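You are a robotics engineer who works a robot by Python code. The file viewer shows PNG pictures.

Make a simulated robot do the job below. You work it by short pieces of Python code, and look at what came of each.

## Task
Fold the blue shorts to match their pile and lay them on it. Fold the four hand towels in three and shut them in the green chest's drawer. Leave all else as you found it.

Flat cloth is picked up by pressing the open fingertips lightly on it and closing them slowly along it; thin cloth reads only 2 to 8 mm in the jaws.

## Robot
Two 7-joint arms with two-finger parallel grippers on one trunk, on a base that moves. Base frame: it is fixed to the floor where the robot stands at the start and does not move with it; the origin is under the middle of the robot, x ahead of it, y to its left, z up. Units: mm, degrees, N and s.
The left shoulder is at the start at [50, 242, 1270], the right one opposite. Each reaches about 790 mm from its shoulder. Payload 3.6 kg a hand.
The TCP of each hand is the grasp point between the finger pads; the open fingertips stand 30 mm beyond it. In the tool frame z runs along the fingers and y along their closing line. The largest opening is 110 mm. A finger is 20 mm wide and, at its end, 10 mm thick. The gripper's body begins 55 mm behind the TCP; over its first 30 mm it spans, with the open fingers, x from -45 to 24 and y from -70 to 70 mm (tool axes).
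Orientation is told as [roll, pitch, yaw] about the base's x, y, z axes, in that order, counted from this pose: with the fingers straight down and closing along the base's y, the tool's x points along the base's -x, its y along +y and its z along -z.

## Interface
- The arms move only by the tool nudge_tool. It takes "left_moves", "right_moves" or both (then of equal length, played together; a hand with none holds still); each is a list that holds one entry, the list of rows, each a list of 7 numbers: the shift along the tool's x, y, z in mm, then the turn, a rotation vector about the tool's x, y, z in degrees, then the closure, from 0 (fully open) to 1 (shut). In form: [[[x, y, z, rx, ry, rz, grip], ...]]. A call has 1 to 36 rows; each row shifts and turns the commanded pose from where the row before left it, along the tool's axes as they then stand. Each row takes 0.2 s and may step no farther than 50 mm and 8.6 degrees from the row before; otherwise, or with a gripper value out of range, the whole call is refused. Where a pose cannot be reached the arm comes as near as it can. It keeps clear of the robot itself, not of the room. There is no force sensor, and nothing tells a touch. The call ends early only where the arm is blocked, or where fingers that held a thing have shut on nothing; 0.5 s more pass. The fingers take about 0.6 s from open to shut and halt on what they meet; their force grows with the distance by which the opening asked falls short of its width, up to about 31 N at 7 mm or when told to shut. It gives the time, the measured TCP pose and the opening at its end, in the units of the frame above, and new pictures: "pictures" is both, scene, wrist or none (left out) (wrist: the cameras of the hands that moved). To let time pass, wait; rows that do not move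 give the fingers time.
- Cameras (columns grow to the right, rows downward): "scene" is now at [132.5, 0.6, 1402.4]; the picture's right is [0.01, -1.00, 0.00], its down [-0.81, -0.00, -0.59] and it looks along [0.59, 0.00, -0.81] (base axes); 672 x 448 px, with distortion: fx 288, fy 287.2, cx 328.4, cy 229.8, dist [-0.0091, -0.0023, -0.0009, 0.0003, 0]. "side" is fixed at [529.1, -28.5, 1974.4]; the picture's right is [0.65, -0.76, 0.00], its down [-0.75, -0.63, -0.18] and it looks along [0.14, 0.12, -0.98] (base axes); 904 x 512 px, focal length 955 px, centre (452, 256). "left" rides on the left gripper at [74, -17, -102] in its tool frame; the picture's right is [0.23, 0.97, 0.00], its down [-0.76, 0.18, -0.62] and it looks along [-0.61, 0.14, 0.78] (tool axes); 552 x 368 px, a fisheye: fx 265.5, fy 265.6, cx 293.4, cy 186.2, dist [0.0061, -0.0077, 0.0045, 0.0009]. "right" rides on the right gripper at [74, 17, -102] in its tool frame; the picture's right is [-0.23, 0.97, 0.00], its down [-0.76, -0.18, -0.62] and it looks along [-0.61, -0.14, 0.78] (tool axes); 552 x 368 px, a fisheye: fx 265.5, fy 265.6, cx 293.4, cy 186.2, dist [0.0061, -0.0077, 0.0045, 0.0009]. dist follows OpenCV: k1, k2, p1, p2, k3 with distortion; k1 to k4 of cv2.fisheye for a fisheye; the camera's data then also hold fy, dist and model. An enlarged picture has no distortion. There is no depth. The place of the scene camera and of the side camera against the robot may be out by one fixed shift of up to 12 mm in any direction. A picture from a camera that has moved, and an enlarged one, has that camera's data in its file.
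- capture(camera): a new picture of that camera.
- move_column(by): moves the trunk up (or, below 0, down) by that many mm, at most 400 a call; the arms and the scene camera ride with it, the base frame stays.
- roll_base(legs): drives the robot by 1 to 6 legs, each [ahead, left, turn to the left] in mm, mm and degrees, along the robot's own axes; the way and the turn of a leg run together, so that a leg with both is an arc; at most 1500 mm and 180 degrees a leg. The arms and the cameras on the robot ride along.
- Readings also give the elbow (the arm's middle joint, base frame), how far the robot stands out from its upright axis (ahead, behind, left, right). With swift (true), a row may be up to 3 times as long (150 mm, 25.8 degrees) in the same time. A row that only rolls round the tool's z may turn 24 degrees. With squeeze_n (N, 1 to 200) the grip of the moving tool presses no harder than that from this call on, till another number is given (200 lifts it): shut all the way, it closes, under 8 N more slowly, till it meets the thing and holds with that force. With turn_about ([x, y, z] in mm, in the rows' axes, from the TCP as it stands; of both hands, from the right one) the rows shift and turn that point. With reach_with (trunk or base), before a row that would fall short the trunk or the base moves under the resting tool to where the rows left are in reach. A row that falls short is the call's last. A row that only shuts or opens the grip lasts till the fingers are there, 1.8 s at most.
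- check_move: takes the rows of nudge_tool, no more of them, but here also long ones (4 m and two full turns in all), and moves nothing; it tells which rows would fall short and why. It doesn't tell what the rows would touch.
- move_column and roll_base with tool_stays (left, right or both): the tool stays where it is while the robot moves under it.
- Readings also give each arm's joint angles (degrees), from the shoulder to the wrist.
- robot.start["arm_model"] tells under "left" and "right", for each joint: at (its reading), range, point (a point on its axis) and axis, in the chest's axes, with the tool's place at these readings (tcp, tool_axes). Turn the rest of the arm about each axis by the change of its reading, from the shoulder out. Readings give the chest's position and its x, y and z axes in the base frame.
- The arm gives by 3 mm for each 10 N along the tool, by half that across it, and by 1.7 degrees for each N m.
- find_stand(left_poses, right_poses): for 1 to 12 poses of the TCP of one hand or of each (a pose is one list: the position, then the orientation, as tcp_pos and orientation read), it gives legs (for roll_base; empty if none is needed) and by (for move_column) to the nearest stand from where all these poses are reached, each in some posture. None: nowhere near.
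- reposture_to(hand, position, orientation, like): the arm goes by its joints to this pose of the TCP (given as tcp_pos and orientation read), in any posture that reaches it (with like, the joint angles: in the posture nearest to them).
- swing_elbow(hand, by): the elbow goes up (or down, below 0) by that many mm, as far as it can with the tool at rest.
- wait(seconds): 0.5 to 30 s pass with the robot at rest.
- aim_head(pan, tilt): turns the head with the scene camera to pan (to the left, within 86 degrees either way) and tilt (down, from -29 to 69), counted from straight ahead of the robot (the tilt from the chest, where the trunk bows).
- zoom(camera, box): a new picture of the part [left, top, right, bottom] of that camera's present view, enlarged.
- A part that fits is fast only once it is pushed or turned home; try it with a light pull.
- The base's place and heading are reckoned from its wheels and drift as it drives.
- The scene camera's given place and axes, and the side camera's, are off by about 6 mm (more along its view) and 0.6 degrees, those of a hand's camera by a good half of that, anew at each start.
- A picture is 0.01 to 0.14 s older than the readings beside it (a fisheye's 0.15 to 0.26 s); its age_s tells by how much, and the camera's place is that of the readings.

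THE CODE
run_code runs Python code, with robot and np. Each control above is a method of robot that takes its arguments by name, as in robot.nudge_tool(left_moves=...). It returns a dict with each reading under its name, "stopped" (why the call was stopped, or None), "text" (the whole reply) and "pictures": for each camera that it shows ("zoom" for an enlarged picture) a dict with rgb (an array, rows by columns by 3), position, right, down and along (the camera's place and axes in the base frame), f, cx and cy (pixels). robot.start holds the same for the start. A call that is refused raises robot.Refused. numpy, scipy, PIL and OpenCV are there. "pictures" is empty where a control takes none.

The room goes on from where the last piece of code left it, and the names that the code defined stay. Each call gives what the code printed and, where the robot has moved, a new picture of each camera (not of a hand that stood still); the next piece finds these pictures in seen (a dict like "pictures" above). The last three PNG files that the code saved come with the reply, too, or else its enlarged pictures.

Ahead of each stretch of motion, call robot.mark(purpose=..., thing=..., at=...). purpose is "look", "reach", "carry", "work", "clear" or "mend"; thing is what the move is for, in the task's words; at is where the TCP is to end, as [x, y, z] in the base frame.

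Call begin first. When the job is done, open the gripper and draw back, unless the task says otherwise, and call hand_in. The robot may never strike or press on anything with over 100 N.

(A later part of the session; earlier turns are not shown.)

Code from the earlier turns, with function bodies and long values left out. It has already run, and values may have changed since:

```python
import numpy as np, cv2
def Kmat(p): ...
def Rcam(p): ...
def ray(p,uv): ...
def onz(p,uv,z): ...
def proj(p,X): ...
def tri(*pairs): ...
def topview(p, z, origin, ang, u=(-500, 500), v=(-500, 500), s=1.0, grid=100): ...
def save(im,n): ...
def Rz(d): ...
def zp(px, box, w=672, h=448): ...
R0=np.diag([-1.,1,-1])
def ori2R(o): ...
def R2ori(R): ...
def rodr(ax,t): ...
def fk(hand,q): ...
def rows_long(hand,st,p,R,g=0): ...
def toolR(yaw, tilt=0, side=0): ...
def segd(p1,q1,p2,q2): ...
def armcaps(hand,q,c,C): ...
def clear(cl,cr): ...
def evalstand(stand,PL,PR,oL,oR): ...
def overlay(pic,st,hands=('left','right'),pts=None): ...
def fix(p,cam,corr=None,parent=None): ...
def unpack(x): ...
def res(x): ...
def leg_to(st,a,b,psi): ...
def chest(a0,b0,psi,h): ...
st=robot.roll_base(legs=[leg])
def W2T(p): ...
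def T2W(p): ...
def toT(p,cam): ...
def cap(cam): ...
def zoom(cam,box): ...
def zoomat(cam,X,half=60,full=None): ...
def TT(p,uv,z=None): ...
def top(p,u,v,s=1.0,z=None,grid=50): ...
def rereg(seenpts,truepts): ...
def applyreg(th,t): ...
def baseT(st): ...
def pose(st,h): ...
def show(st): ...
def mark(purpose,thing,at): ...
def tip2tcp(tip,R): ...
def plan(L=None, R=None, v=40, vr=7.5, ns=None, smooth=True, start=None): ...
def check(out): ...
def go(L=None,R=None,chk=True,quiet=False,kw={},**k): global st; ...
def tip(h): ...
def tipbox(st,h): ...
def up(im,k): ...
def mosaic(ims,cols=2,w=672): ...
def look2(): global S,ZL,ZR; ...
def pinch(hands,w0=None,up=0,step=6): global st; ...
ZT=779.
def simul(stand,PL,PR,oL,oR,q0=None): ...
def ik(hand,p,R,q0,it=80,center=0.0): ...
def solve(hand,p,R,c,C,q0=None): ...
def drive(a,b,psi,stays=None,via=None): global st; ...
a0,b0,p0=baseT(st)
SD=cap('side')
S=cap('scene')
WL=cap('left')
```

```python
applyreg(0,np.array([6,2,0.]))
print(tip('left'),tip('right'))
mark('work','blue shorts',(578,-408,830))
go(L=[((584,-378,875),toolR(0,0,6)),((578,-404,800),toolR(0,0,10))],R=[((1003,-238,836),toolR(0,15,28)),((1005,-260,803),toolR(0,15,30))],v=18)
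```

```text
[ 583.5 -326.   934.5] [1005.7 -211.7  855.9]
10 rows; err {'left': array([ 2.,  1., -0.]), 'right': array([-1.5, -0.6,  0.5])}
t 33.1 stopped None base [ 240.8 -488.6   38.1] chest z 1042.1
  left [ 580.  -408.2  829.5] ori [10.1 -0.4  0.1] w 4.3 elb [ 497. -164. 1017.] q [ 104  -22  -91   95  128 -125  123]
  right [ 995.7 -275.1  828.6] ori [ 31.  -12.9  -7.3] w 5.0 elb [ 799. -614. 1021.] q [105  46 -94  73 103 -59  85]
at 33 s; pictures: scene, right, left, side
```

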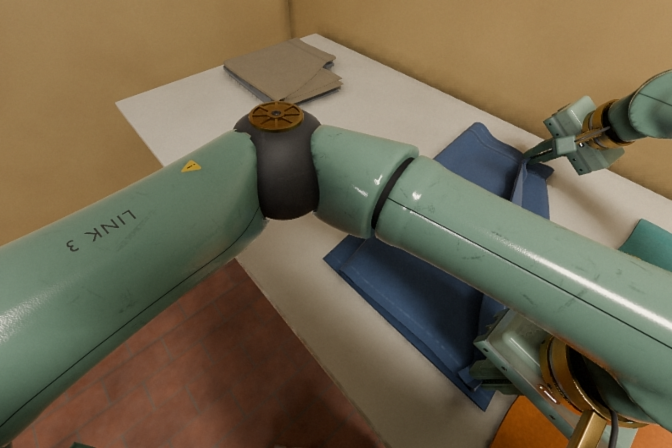

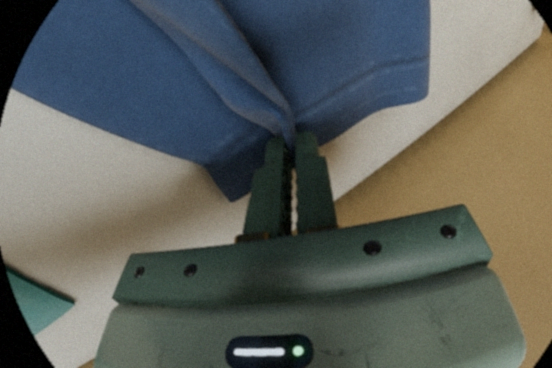

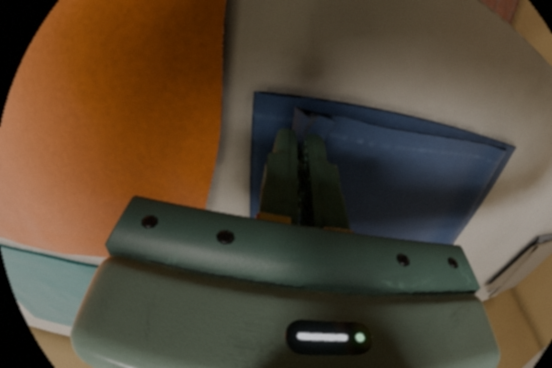

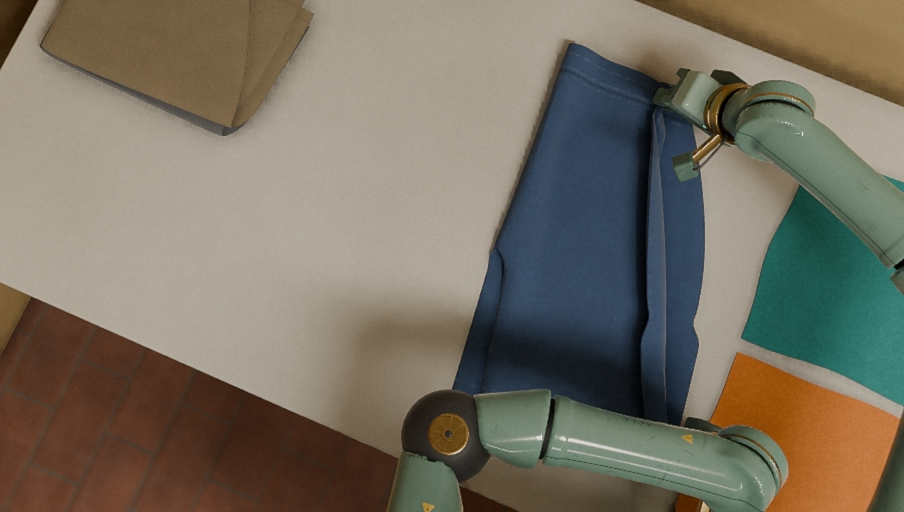

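```python
SD=cap('side');WL=cap('left')
Zs=zoom('side',[380,20,760,440])
save(top(Zs,(520,1080),(-500,-50),1.6,ZT+8),'a.png')
save(mosaic([zoom('left',[230,60,530,260])['rgb'],zoom('scene',[310,200,520,420])['rgb']],w=600),'b.png')
```

```text
at 37 s; pictures: a.png, b.png
```

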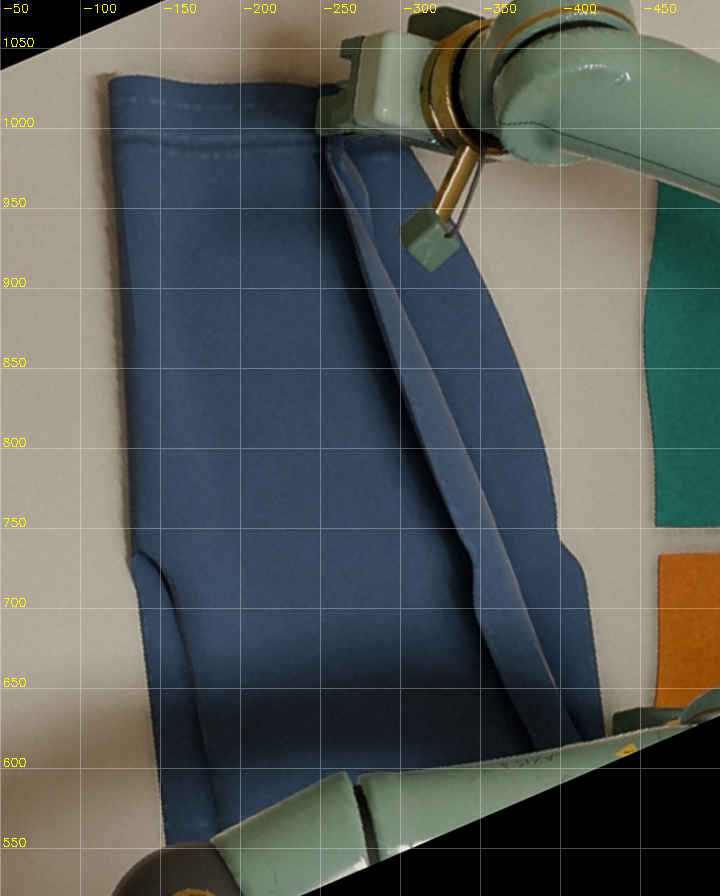

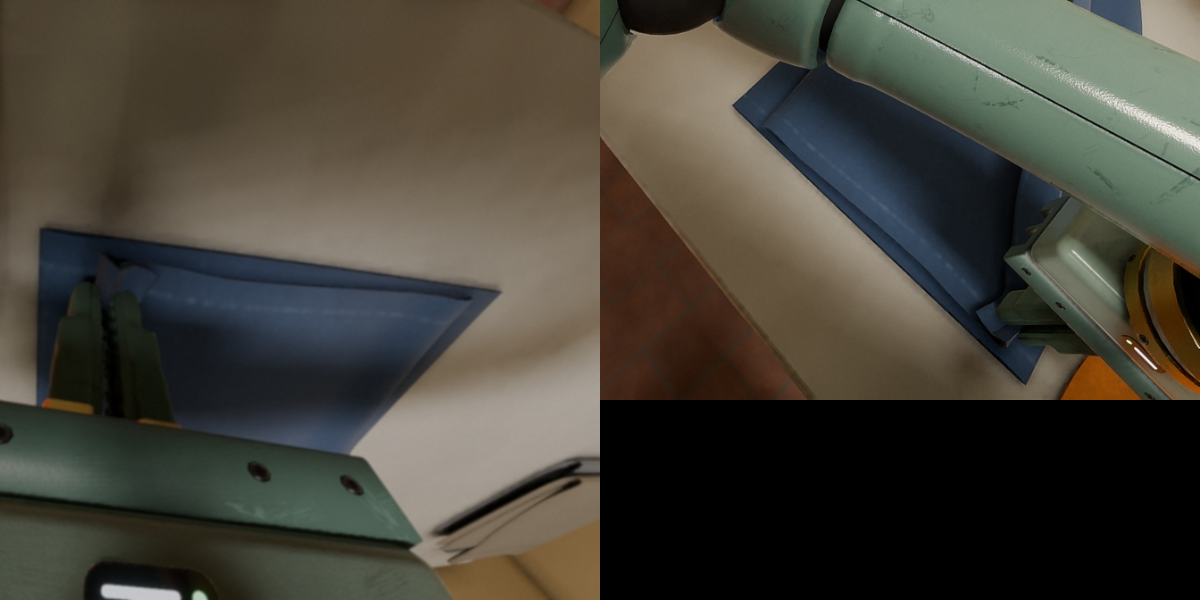

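```python
mark('work','blue shorts',(574,-385,824))
go(L=[((574,-384,794),toolR(0,0,10))],R=[((1005,-253,799),None)],v=8)
SD=cap('side');Zs=zoom('side',[380,20,760,440])
save(top(Zs,(520,1080),(-500,-50),1.6,ZT+8),'a.png')
```

```text
3 rows; err {'left': array([-0.4, -1. ,  0.8]), 'right': array([-0.7, -1.1,  0. ])}
t 38.6 stopped None base [ 240.8 -488.6   38.1] chest z 1042.2
  left [ 573.6 -390.2  824.3] ori [10.2 -0.3 -0. ] w 4.3 elb [ 493. -145. 1015.] q [ 104  -19  -92   99  127 -124  123]
  right [ 996.6 -268.7  824.1] ori [ 30.9 -12.8  -7.2] w 5.0 elb [ 799. -607. 1018.] q [104  44 -94  71 104 -58  85]
at 39 s; pictures: scene, right, left, side, a.png
```

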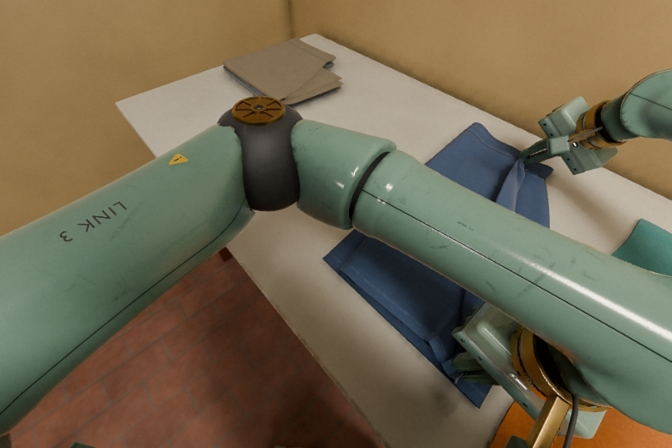

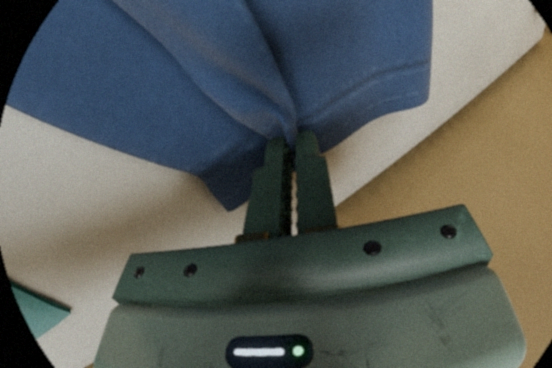

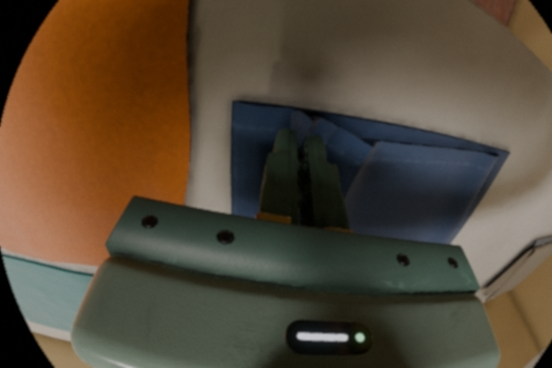

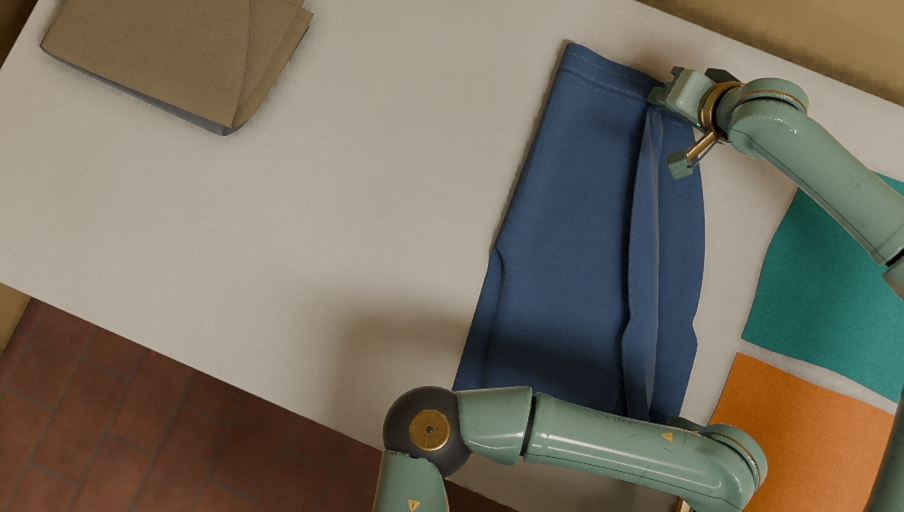

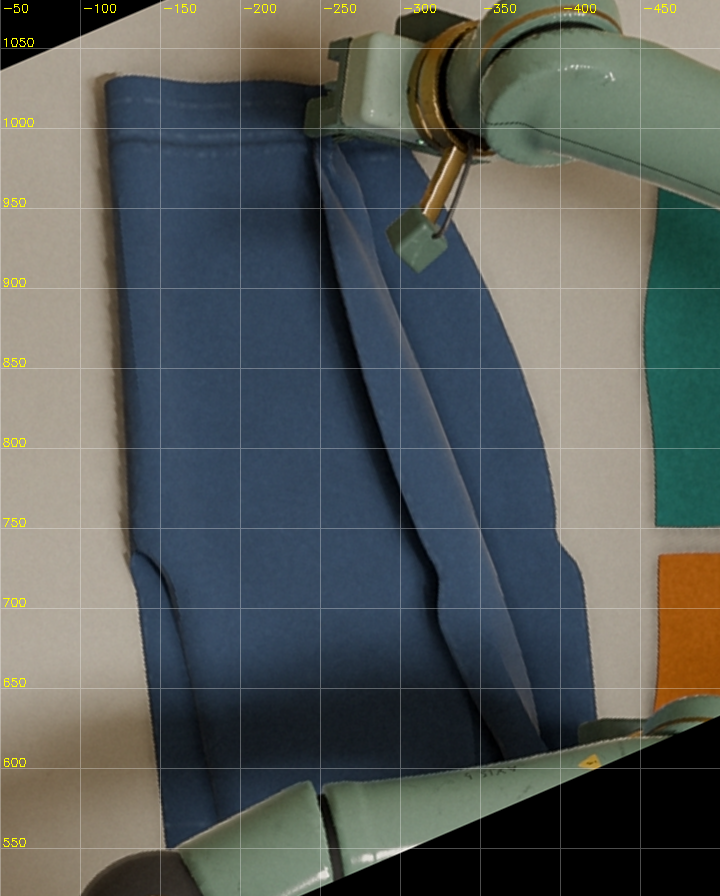

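```python
mark('mend','blue shorts',(578,-245,985))
go(L=[((577,-345,880),toolR(0,0,6)),((578,-245,955),toolR(0,0,0))],R=[((1003,-238,832),None),((1002,-195,862),None)],v=25)
SD=cap('side');Zs=zoom('side',[380,20,760,440]);S=cap('scene')
save(mosaic([top(Zs,(520,1080),(-500,-50),1.4,ZT+8),top(S,(520,1080),(-500,-50),1.4,ZT+8)],w=630),'a.png')
```

```text
9 rows; err {'left': array([ 0.4,  0.4, -1.3]), 'right': array([ 1.6,  1.2, -0.5])}
t 41.6 stopped None base [ 240.8 -488.6   38.1] chest z 1042.5
  left [ 578.4 -244.6  983.7] ori [-0.2  0.7 -0.1] w 4.3 elb [ 419.  -16. 1097.] q [ 118    9  -74  104  153 -132  109]
  right [ 996.  -208.4  886.6] ori [ 31.1 -13.1  -7.6] w 5.0 elb [ 796. -549. 1045.] q [110  34 -92  60 108 -66  87]
at 42 s; pictures: scene, right, left, side, a.png
```

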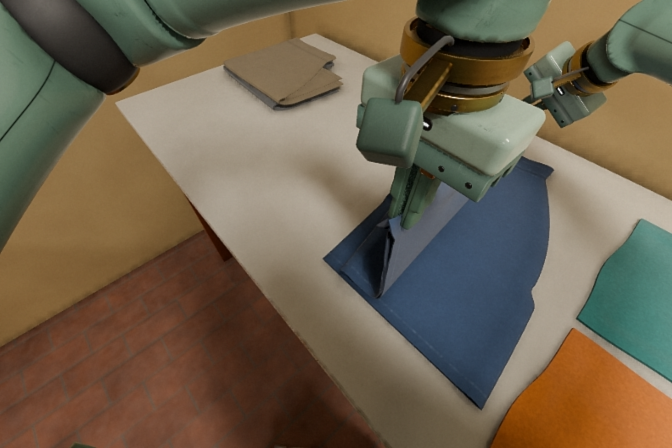

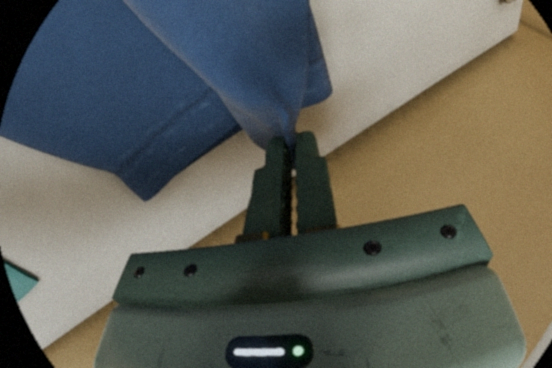

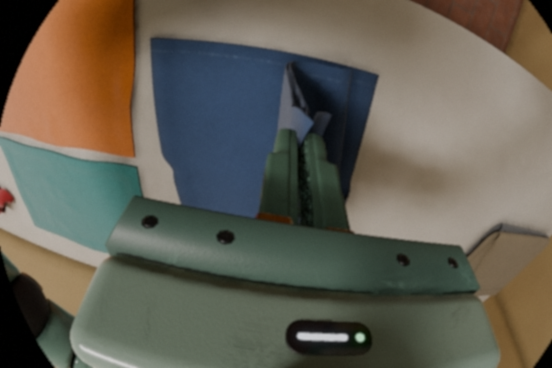

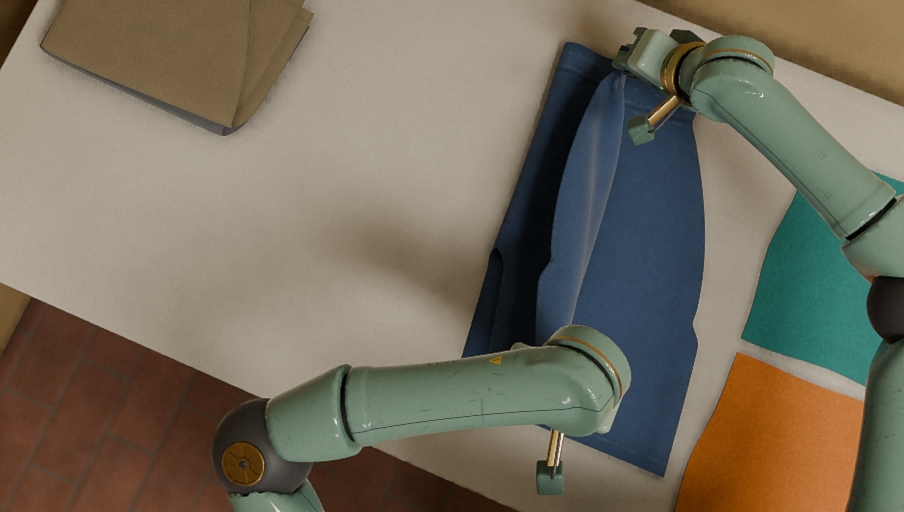

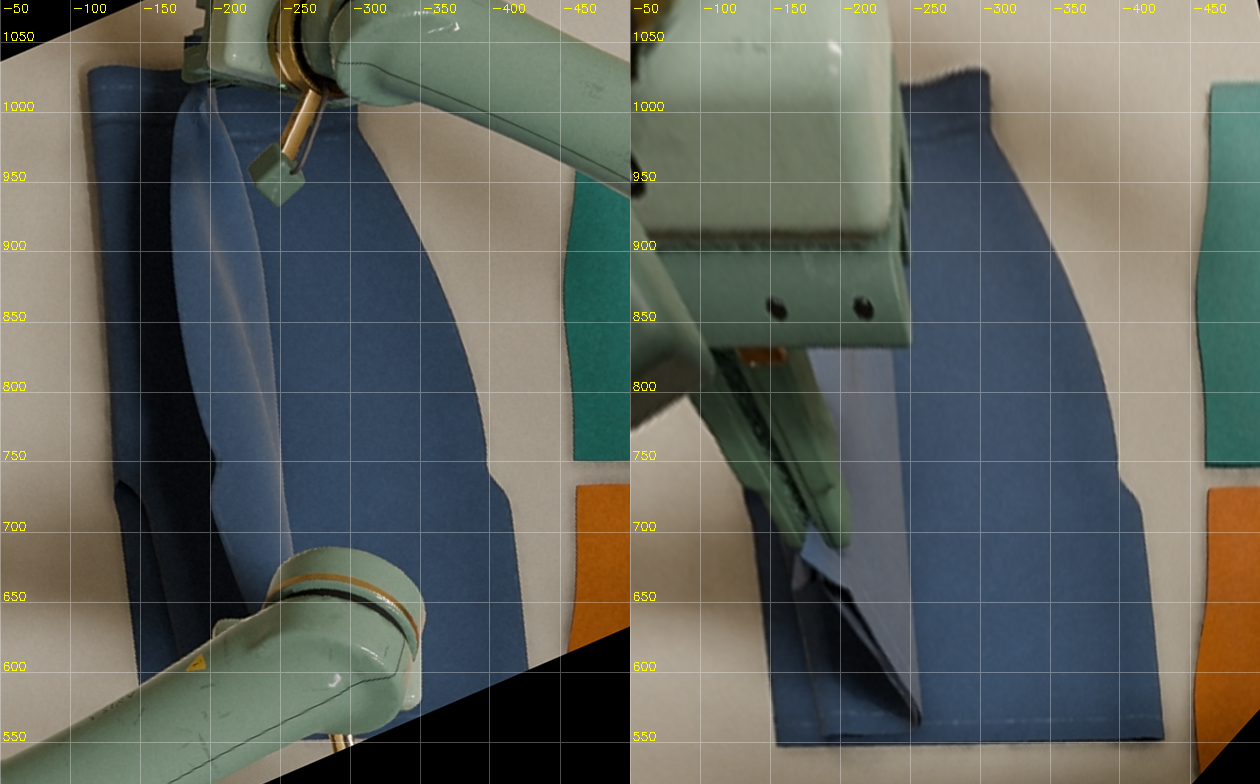

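```python
q=simul((240.8,-488.6,38.1,-230),(577,-145,1040),(1002,-140,915),(0,20,-25),(0,15,25))
mark('mend','blue shorts',(570,-135,1065))
go(L=[((577,-190,1015),toolR(0,12,-15)),((577,-145,1040),toolR(0,20,-25))],R=[((1002,-165,897),toolR(0,18,27)),((1002,-140,915),toolR(0,20,25))],v=20)
SD=cap('side');Zs=zoom('side',[380,20,760,440]);S=cap('scene')
save(mosaic([top(Zs,(520,1080),(-500,-50),1.4,ZT+8),top(S,(520,1080),(-500,-50),1.4,ZT+8)],w=630),'a.png')
```

```text
(240.8, -488.6, 38.1, -230) err 0 0 clear 279 [ 103   31  -45  109  148 -124   92] [115  16 -90  35 115 -80  84] elb [ 325.   65. 1033.] [ 767. -456. 1074.]
8 rows; err {'left': array([-0. ,  0.7, -0.7]), 'right': array([ 0.8, -0.1, -0. ])}
t 44.1 stopped None base [ 240.9 -488.6   38. ] chest z 1043.2
  left [ 566.7 -132.4 1064.8] ori [-26.4 -18.1   8.8] w 4.0 elb [ 325.   62. 1030.] q [ 102   30  -44  108  148 -126   93]
  right [ 992.6 -152.   940.5] ori [ 26.2 -18.1  -8.6] w 5.0 elb [ 767. -467. 1075.] q [115  18 -92  42 109 -76  89]
at 44 s; pictures: scene, right, left, side, a.png
```

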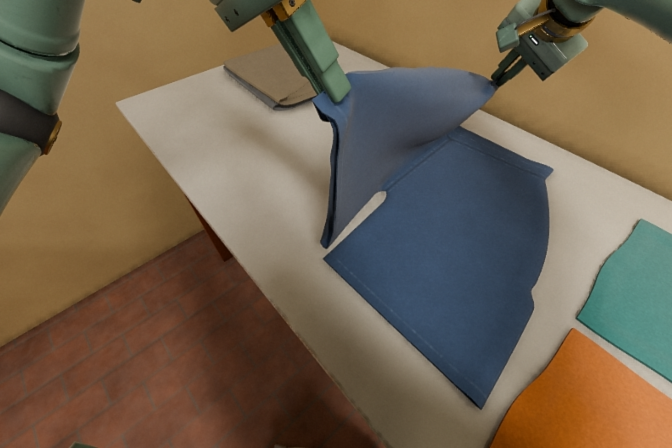

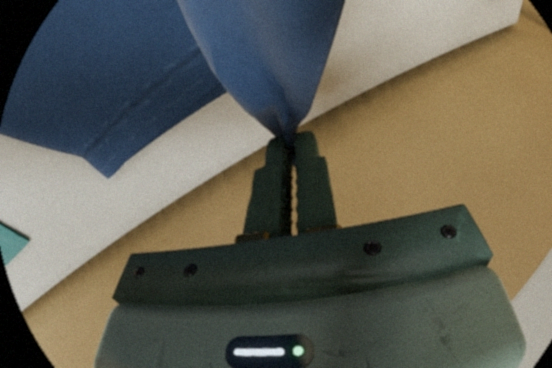

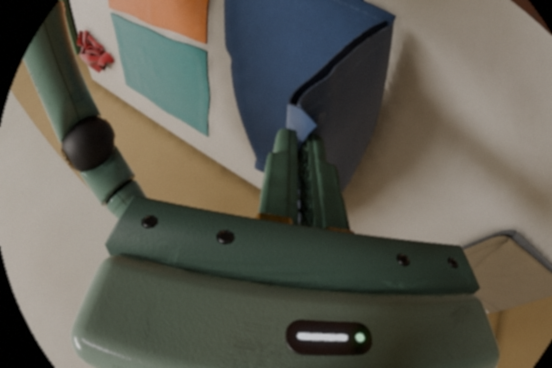

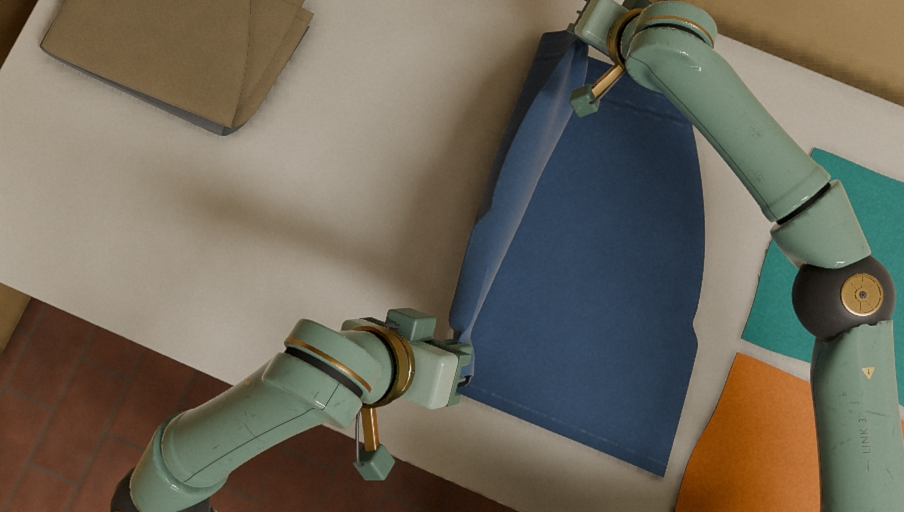

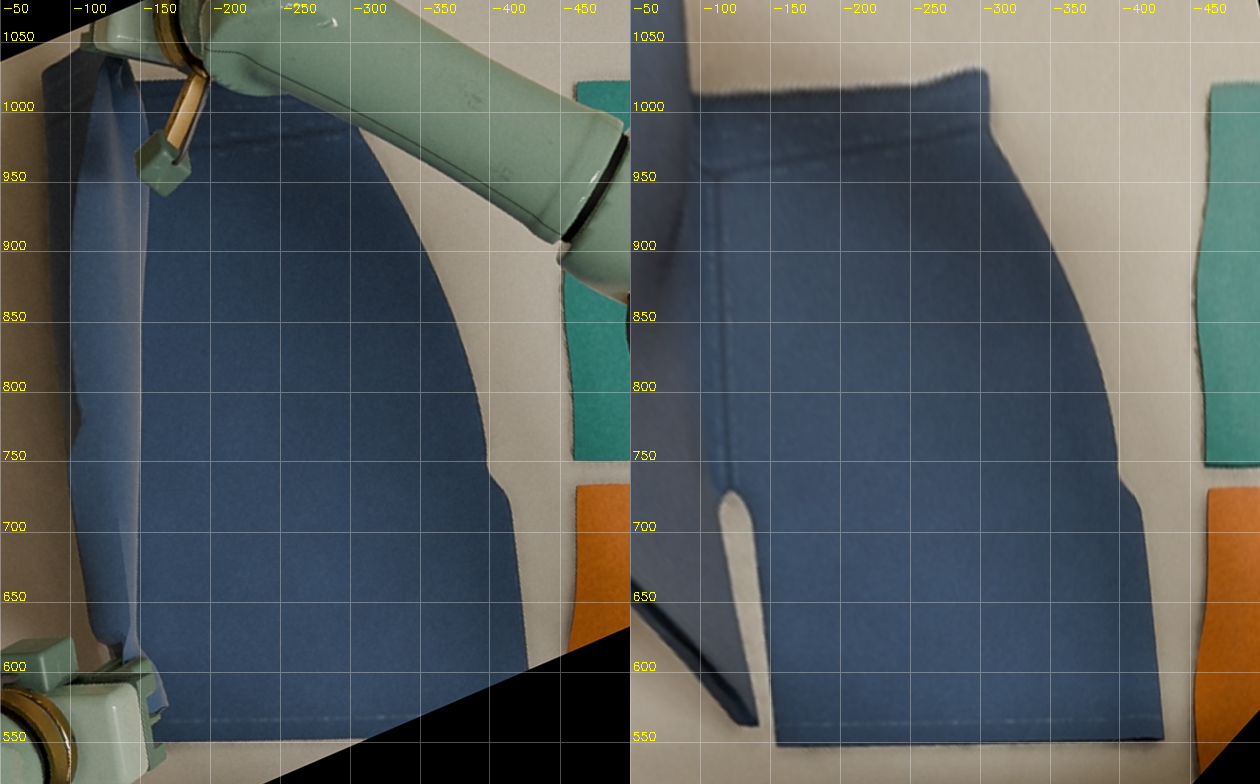

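```python
mark('mend','blue shorts',(573,-400,830))
go(L=[((576,-172,1018),toolR(0,17,-20)),((575,-238,962),toolR(0,10,-10)),((574,-320,885),toolR(0,3,2)),((573,-396,802),toolR(0,0,10))],
   R=[((1002,-160,898),toolR(0,19,26)),((1003,-198,866),toolR(0,17,28)),((1004,-232,833),toolR(0,15,30)),((1005,-260,803),toolR(0,15,32))],v=22)
SD=cap('side');Zs=zoom('side',[380,20,760,440]);S=cap('scene')
save(mosaic([top(Zs,(520,1080),(-500,-50),1.4,ZT+8),top(S,(520,1080),(-500,-50),1.4,ZT+8)],w=630),'a.png')
```

```text
18 rows; err {'left': array([ 1.2, -0.3,  0.9]), 'right': array([-2.1,  0.4, -0.9])}
t 48.4 stopped None base [ 240.9 -488.6   38.1] chest z 1042.8
  left [ 574.2 -401.5  832.4] ori [10.1 -0.4  0.3] w 4.0 elb [ 495. -156. 1020.] q [ 104  -21  -91   98  129 -125  124]
  right [ 995.1 -275.   826.7] ori [ 32.6 -12.2  -7.8] w 5.0 elb [ 799. -618. 1019.] q [104  46 -94  73 104 -57  84]
at 49 s; pictures: scene, right, left, side, a.png
```

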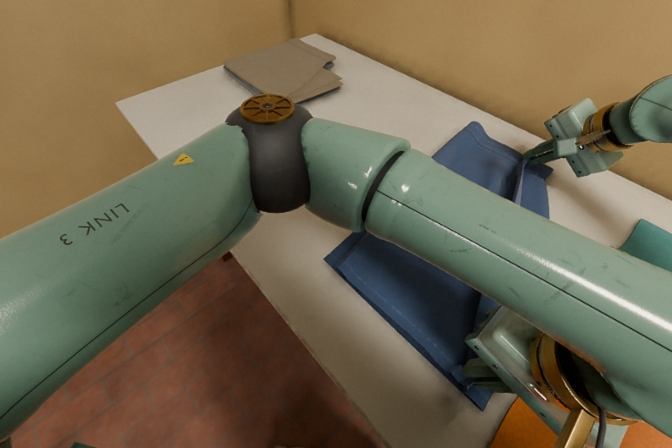

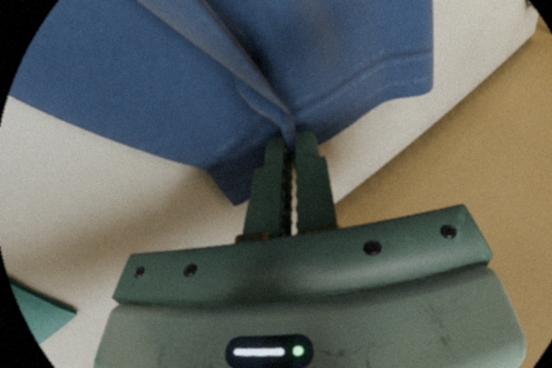

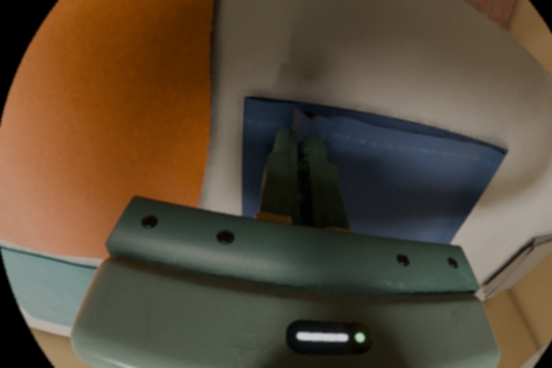

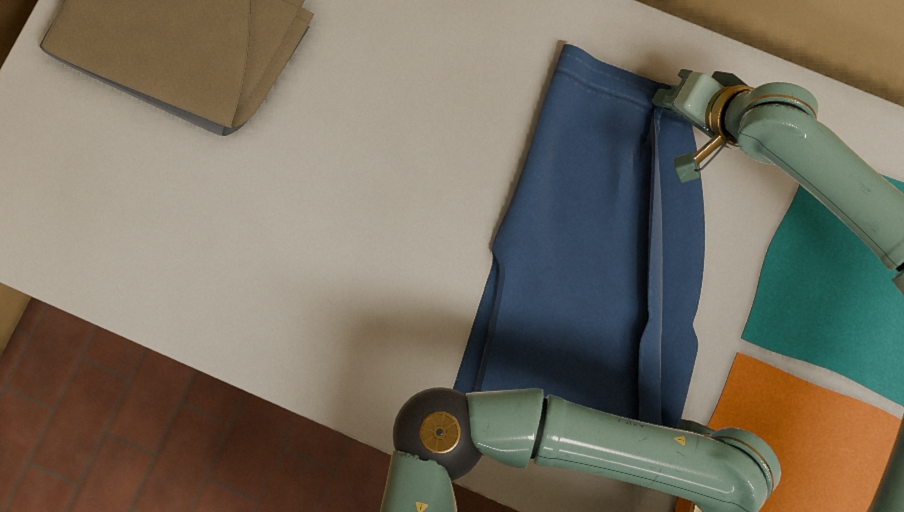

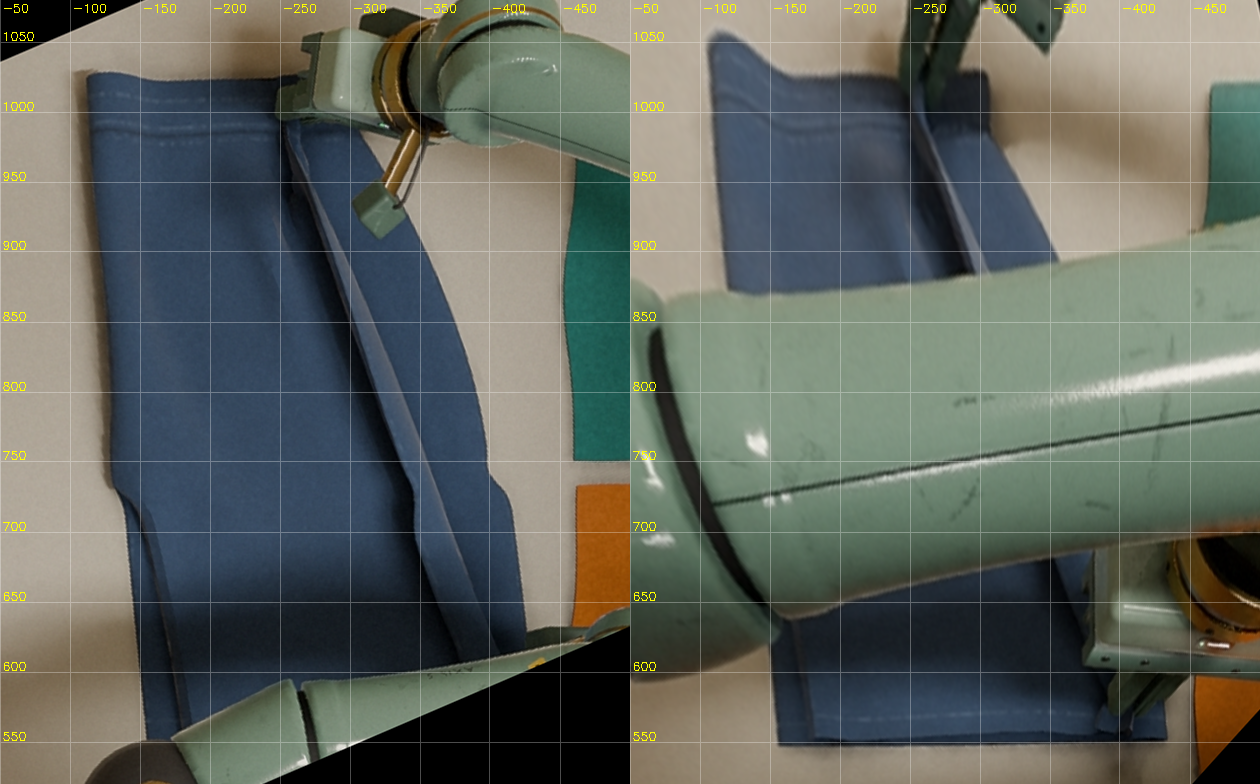

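```python
mark('clear','blue shorts',(580,-425,900))
go(L=[((573,-405,801),toolR(0,0,6),28),((573,-440,808),toolR(0,0,-6),36),((578,-440,865),toolR(0,0,-10),40)],
   R=[((1005,-270,806),toolR(0,15,32),28),((1005,-308,812),toolR(0,15,28),36),((985,-345,870),toolR(0,15,15),40)],v=[8,14,25],ns=[3,0,0])
SD=cap('side');Zs=zoom('side',[380,20,760,440]);S=cap('scene')
save(mosaic([top(Zs,(520,1080),(-500,-50),1.4,ZT+8),top(S,(520,1080),(-500,-50),1.4,ZT+8)],w=630),'a.png')
```

```text
9 rows; err {'left': array([-1.6, -0.5,  0.7]), 'right': array([ 1.6, -0.5,  0.5])}
t 51.7 stopped None base [ 240.8 -488.6   38.1] chest z 1042.5
  left [ 576.4 -435.3  895.2] ori [-10.3   0.4  -0.1] w 40.3 elb [ 481. -129. 1106.] q [121 -15 -90 100 131 -88 102]
  right [ 978.9 -353.   898.5] ori [ 15.9 -14.6  -4.2] w 39.1 elb [ 793. -657. 1072.] q [ 119   53 -100   84  112  -84   96]
at 52 s; pictures: scene, right, left, side, a.png
```

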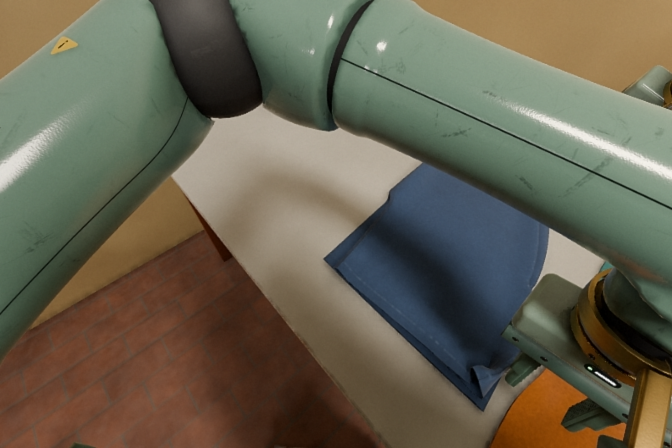

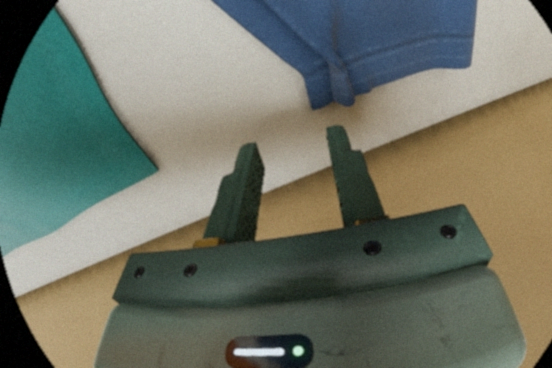

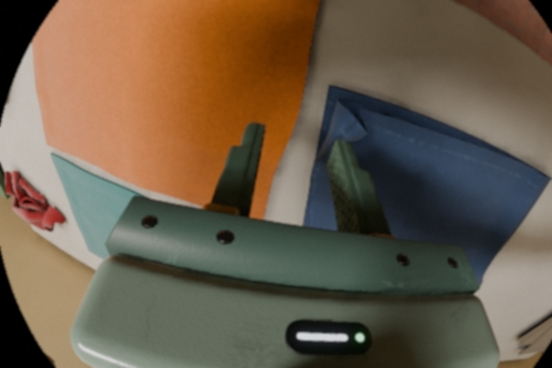

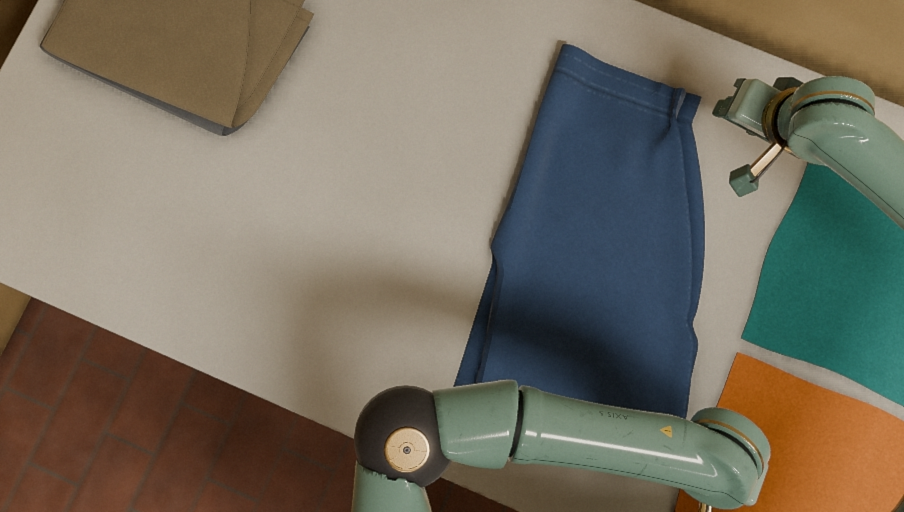

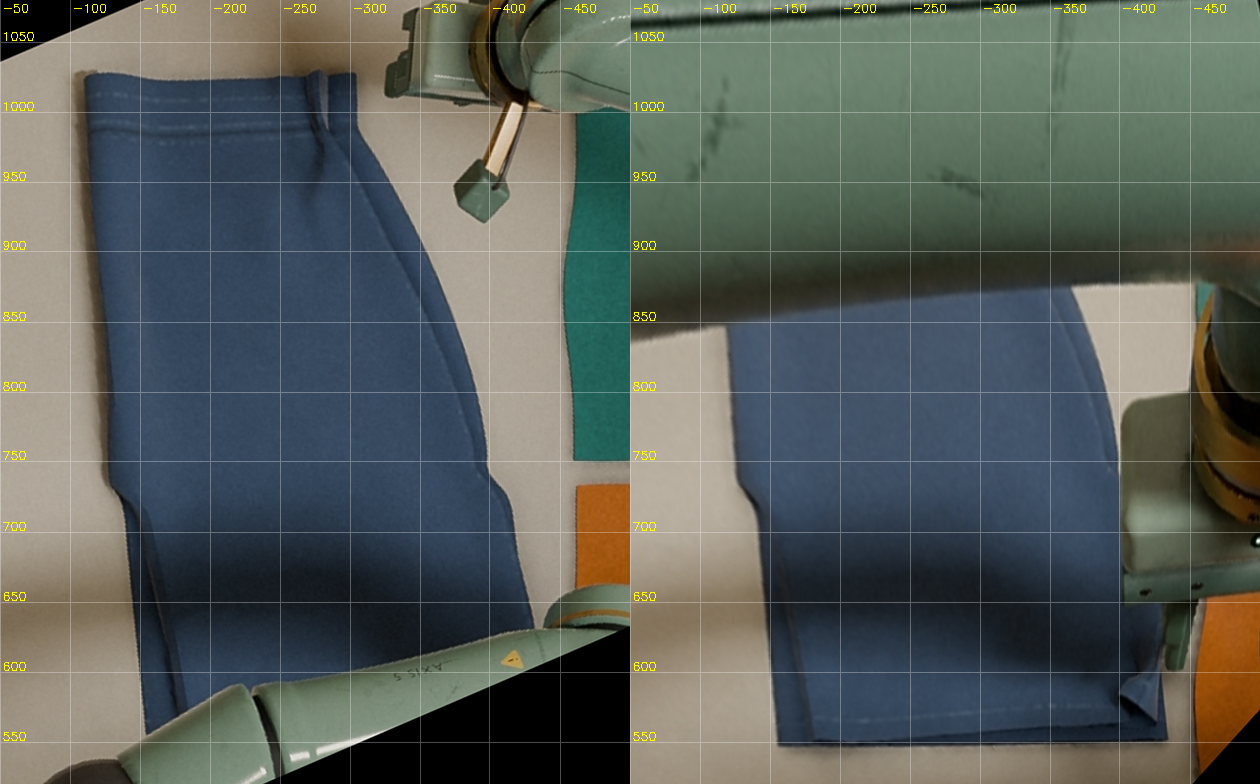

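```python
def handR(yaw,tilt=0,dirn=0):
    # hand turned by yaw about the vertical, then fingers leaned by tilt toward heading dirn
    return Rz(dirn)@rodr([0,1,0],np.radians(-tilt))@Rz(yaw-dirn)@R0
def simul(stand,PL,PR,RL,RR,q0=None,pr=True):
    c,C=chest(*stand);q0=q0 or {h:st[h+'_joint angles'] for h in('left','right')}
    ql,el=solve('left',tip2tcp(PL,RL),RL,c,C,q0['left']);qr,er=solve('right',tip2tcp(PR,RR),RR,c,C,q0['right'])
    cl,cr=armcaps('left',ql,c,C),armcaps('right',qr,c,C)
    if pr: print(stand,'err',round(el),round(er),'clear',round(clear(cl,cr)),ql.round().astype(int),qr.round().astype(int),'elb',cl[0][1].round(),cr[0][1].round())
    return {'left':ql,'right':qr}
for yl,yr in ((-90,90),(90,-90),(90,90),(-90,-90)):
    print('yaws',yl,yr)
    G=(235,-330,10,-230);Pp=(225,170,10,-230)
    q=simul(G,(768,-150,850),(768,-372,850),handR(yl/2),handR(yr/2),pr=False)
    q=simul(G,(768,-150,785),(768,-372,785),handR(yl),handR(yr),q)
    q=simul(G,(800,-100,950),(800,-322,950),handR(yl,25),handR(yr,25),q)
    q=simul(Pp,(880,495,1090),(880,273,1090),handR(yl,50),handR(yr,50),q)
    q=simul(Pp,(960,495,1050),(960,273,1050),handR(yl,50),handR(yr,50),q)
    q=simul(Pp,(742,495,830),(742,273,830),handR(yl,45),handR(yr,45),q)
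```

```text
yaws -90 90
(235, -330, 10, -230) err 0 0 clear 122 [  98   24  -82   93  119 -115    6] [ 105   35  -92  107  120 -105   25] elb [591.  79. 990.] [ 698. -652. 1022.]
(235, -330, 10, -230) err 0 0 clear 122 [ 111   35  -73  107  115 -117    8] [ 126   27  -90  110  121 -114   40] elb [ 558.  132. 1061.] [ 695. -611. 1130.]
(225, 170, 10, -230) err 0 0 clear 122 [ 110   39  -56   94   94 -105  -19] [ 132    7  -86   82  102 -117   30] elb [ 532.  649. 1064.] [ 675.   -7. 1169.]
(225, 170, 10, -230) err 0 0 clear 122 [106  29 -56  76  82 -93 -34] [ 123    5  -84   67   87 -104   13] elb [ 568.  607. 1045.] [ 689.   11. 1124.]
(225, 170, 10, -230) err 0 0 clear 122 [ 73  63 -62 134  64 -87  -5] [ 115    3 -106  114   94 -120   74] elb [404. 717. 953.] [ 698.   19. 1069.]
yaws 90 -90
(235, -330, 10, -230) err 0 8 clear 20 [ 128   17 -124   93  131  -74  166] [ 145   13 -146  107  139  -50  171] elb [ 595.   48. 1127.] [ 668. -557. 1204.]
(235, -330, 10, -230) err 0 56 clear 21 [ 150   30 -123  107  120  -70  169] [ 169    0 -146  110  145  -44  171] elb [ 511.  102. 1215.] [ 569. -498. 1299.]
(225, 170, 10, -230) err 0 90 clear 29 [ 153   40 -119   94  106  -62  154] [ 169  -15 -146   82  144  -50  171] elb [ 463.  642. 1209.] [ 538.   78. 1286.]
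(225, 170, 10, -230) err 0 42 clear 13 [ 141   31 -117   75  104  -55  144] [ 158  -13 -146   67  133  -53  171] elb [ 525.  607. 1180.] [ 587.   76. 1251.]
(225, 170, 10, -230) err 2 157 clear 60 [ 63  60 -50 134  65 -91 171] [ 169  -22 -146  114  162   -3  171] elb [400. 709. 926.] [ 525.  111. 1274.]
yaws 90 90
(235, -330, 10, -230) err 0 0 clear 73 [ 128   17 -124   93  131  -74  166] [ 105   35  -92  107  120 -105   25] elb [ 595.   48. 1127.] [ 698. -652. 1022.]
(235, -330, 10, -230) err 0 0 clear 73 [ 150   30 -123  107  120  -70  169] [ 126   27  -90  110  121 -114   40] elb [ 511.  102. 1215.] [ 695. -611. 1130.]
(225, 170, 10, -230) err 0 0 clear 73 [ 153   40 -119   94  106  -62  154] [ 132    7  -86   82  102 -117   30] elb [ 463.  642. 1209.] [ 675.   -7. 1169.]
(225, 170, 10, -230) err 0 0 clear 73 [ 141   31 -117   75  104  -55  144] [ 123    5  -84   67   87 -104   13] elb [ 525.  607. 1180.] [ 689.   11. 1124.]
(225, 170, 10, -230) err 2 0 clear 73 [ 63  60 -50 134  65 -91 171] [ 115    3 -106  114   94 -120   74] elb [400. 709. 926.] [ 698.   19. 1069.]
yaws -90 -90
(235, -330, 10, -230) err 0 8 clear 69 [  98   24  -82   93  119 -115    6] [ 145   13 -146  107  139  -50  171] elb [591.  79. 990.] [ 668. -557. 1204.]
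(235, -330, 10, -230) err 0 56 clear 65 [ 111   35  -73  107  115 -117    8] [ 169    0 -146  110  145  -44  171] elb [ 558.  132. 1061.] [ 569. -498. 1299.]
(225, 170, 10, -230) err 0 90 clear 67 [ 110   39  -56   94   94 -105  -19] [ 169  -15 -146   82  144  -50  171] elb [ 532.  649. 1064.] [ 538.   78. 1286.]
(225, 170, 10, -230) err 0 42 clear 59 [106  29 -56  76  82 -93 -34] [ 158  -13 -146   67  133  -53  171] elb [ 568.  607. 1045.] [ 587.   76. 1251.]
(225, 170, 10, -230) err 0 157 clear 95 [ 73  63 -62 134  64 -87  -5] [ 169  -22 -146  114  162   -3  171] elb [404. 717. 953.] [ 525.  111. 1274.]
at 52 s; pictures: none, as the robot has not moved
```

```python
G=(240.8,-488.6,38.1,-230)
q=simul(G,(768,-150,850),(768,-372,850),handR(-45),handR(45),pr=False)
q=simul(G,(768,-150,785),(768,-372,785),handR(-90),handR(90),q)
for Pp in ((228,40,22,-230),(235,80,18,-230)):
    q1=simul(Pp,(880,495,1090),(880,273,1090),handR(-90,60),handR(90,60),q)
    q1=simul(Pp,(1000,495,1075),(1000,273,1075),handR(-90,70),handR(90,70),q1)
    q1=simul(Pp,(870,495,940),(870,273,940),handR(-90,55),handR(90,55),q1)
    q1=simul(Pp,(742,495,830),(742,273,830),handR(-90,40),handR(90,40),q1)
mark('reach','blue shorts',(768,-152,850))
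go(L=[((680,-280,880),handR(-45),44),((768,-152,825),handR(-90),44)],R=[((880,-390,880),handR(45,8),44),((768,-372,825),handR(90),44)],v=40)
```

```text
(240.8, -488.6, 38.1, -230) err 0 0 clear 122 [  99  -11  -77   43  111 -114  -38] [ 109   54  -97  118  119 -101   43] elb [ 482. -106.  996.] [ 799. -658. 1036.]
(228, 40, 22, -230) err 0 0 clear 122 [105  33 -52  80  83 -80 -49] [ 133    2  -93   77   96 -120   41] elb [ 456.  554. 1040.] [ 695.  -15. 1168.]
(228, 40, 22, -230) err 0 0 clear 122 [106  13 -50  44  71 -52 -75] [124   1 -97  58  67 -96  22] elb [ 524.  475. 1045.] [ 707.   -2. 1123.]
(228, 40, 22, -230) err 0 0 clear 122 [ 88  37 -53  88  73 -72 -48] [ 118    4  -97   85   87 -119   52] elb [428. 564. 963.] [ 722.  -14. 1087.]
(228, 40, 22, -230) err 0 0 clear 122 [ 76  54 -57 110  79 -79 -38] [ 112   -1 -101   97  101 -122   72] elb [337. 600. 944.] [ 713.   12. 1055.]
(235, 80, 18, -230) err 0 0 clear 122 [104  39 -53  91  82 -85 -38] [ 134    4  -92   82   97 -121   42] elb [ 474.  598. 1037.] [ 698.  -15. 1172.]
(235, 80, 18, -230) err 0 0 clear 122 [102  22 -52  63  64 -59 -58] [124   3 -95  64  67 -98  23] elb [ 535.  534. 1025.] [ 713.   -4. 1124.]
(235, 80, 18, -230) err 0 0 clear 122 [ 86  43 -54  99  71 -76 -37] [ 118    5  -96   91   87 -120   53] elb [444. 608. 963.] [ 725.  -13. 1089.]
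(235, 80, 18, -230) err 0 0 clear 122 [ 75  59 -58 120  76 -81 -28] [ 113    0 -101  103  101 -123   74] elb [356. 642. 952.] [ 718.   15. 1059.]
14 rows; err {'left': array([0.3, 0.3, 0.4]), 'right': array([-0.1,  0.3, -0.2])}
t 55.1 stopped None base [ 240.8 -488.6   38.1] chest z 1043.2
  left [ 768.3 -151.7  855.4] ori [ -0.2   0.  -90.3] w 43.1 elb [ 483. -115. 1013.] q [ 101  -13  -70   40  112 -122  -35]
  right [ 767.9 -371.7  854.8] ori [-0.3  0.1 90.2] w 45.0 elb [ 794. -659. 1057.] q [ 114   54  -96  117  126 -106   45]
at 55 s; pictures: scene, right, left, side
```

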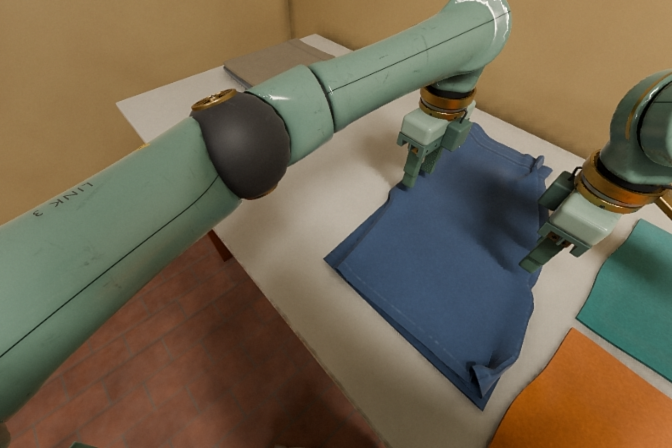

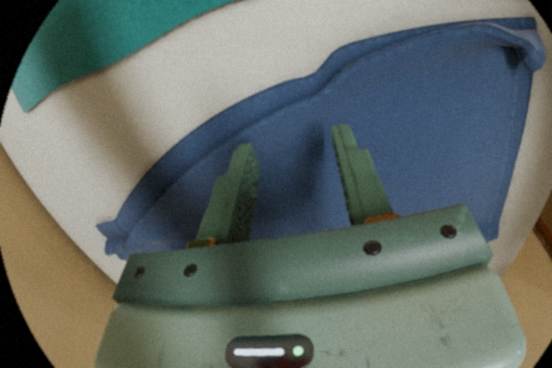

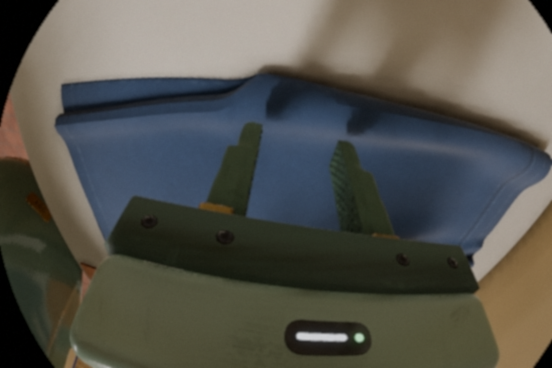

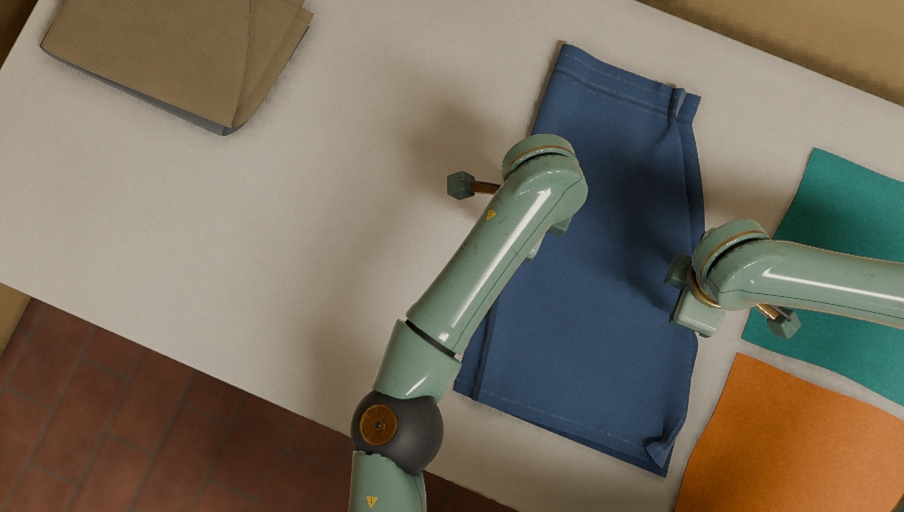

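```python
WL=cap('left');WR=cap('right')
save(mosaic([top(WL,(660,880),(-250,-80),3.5,ZT+10,20),top(WR,(660,880),(-450,-280),3.5,ZT+8,20)],w=595),'a.png')
```

```text
at 55 s; pictures: a.png
```

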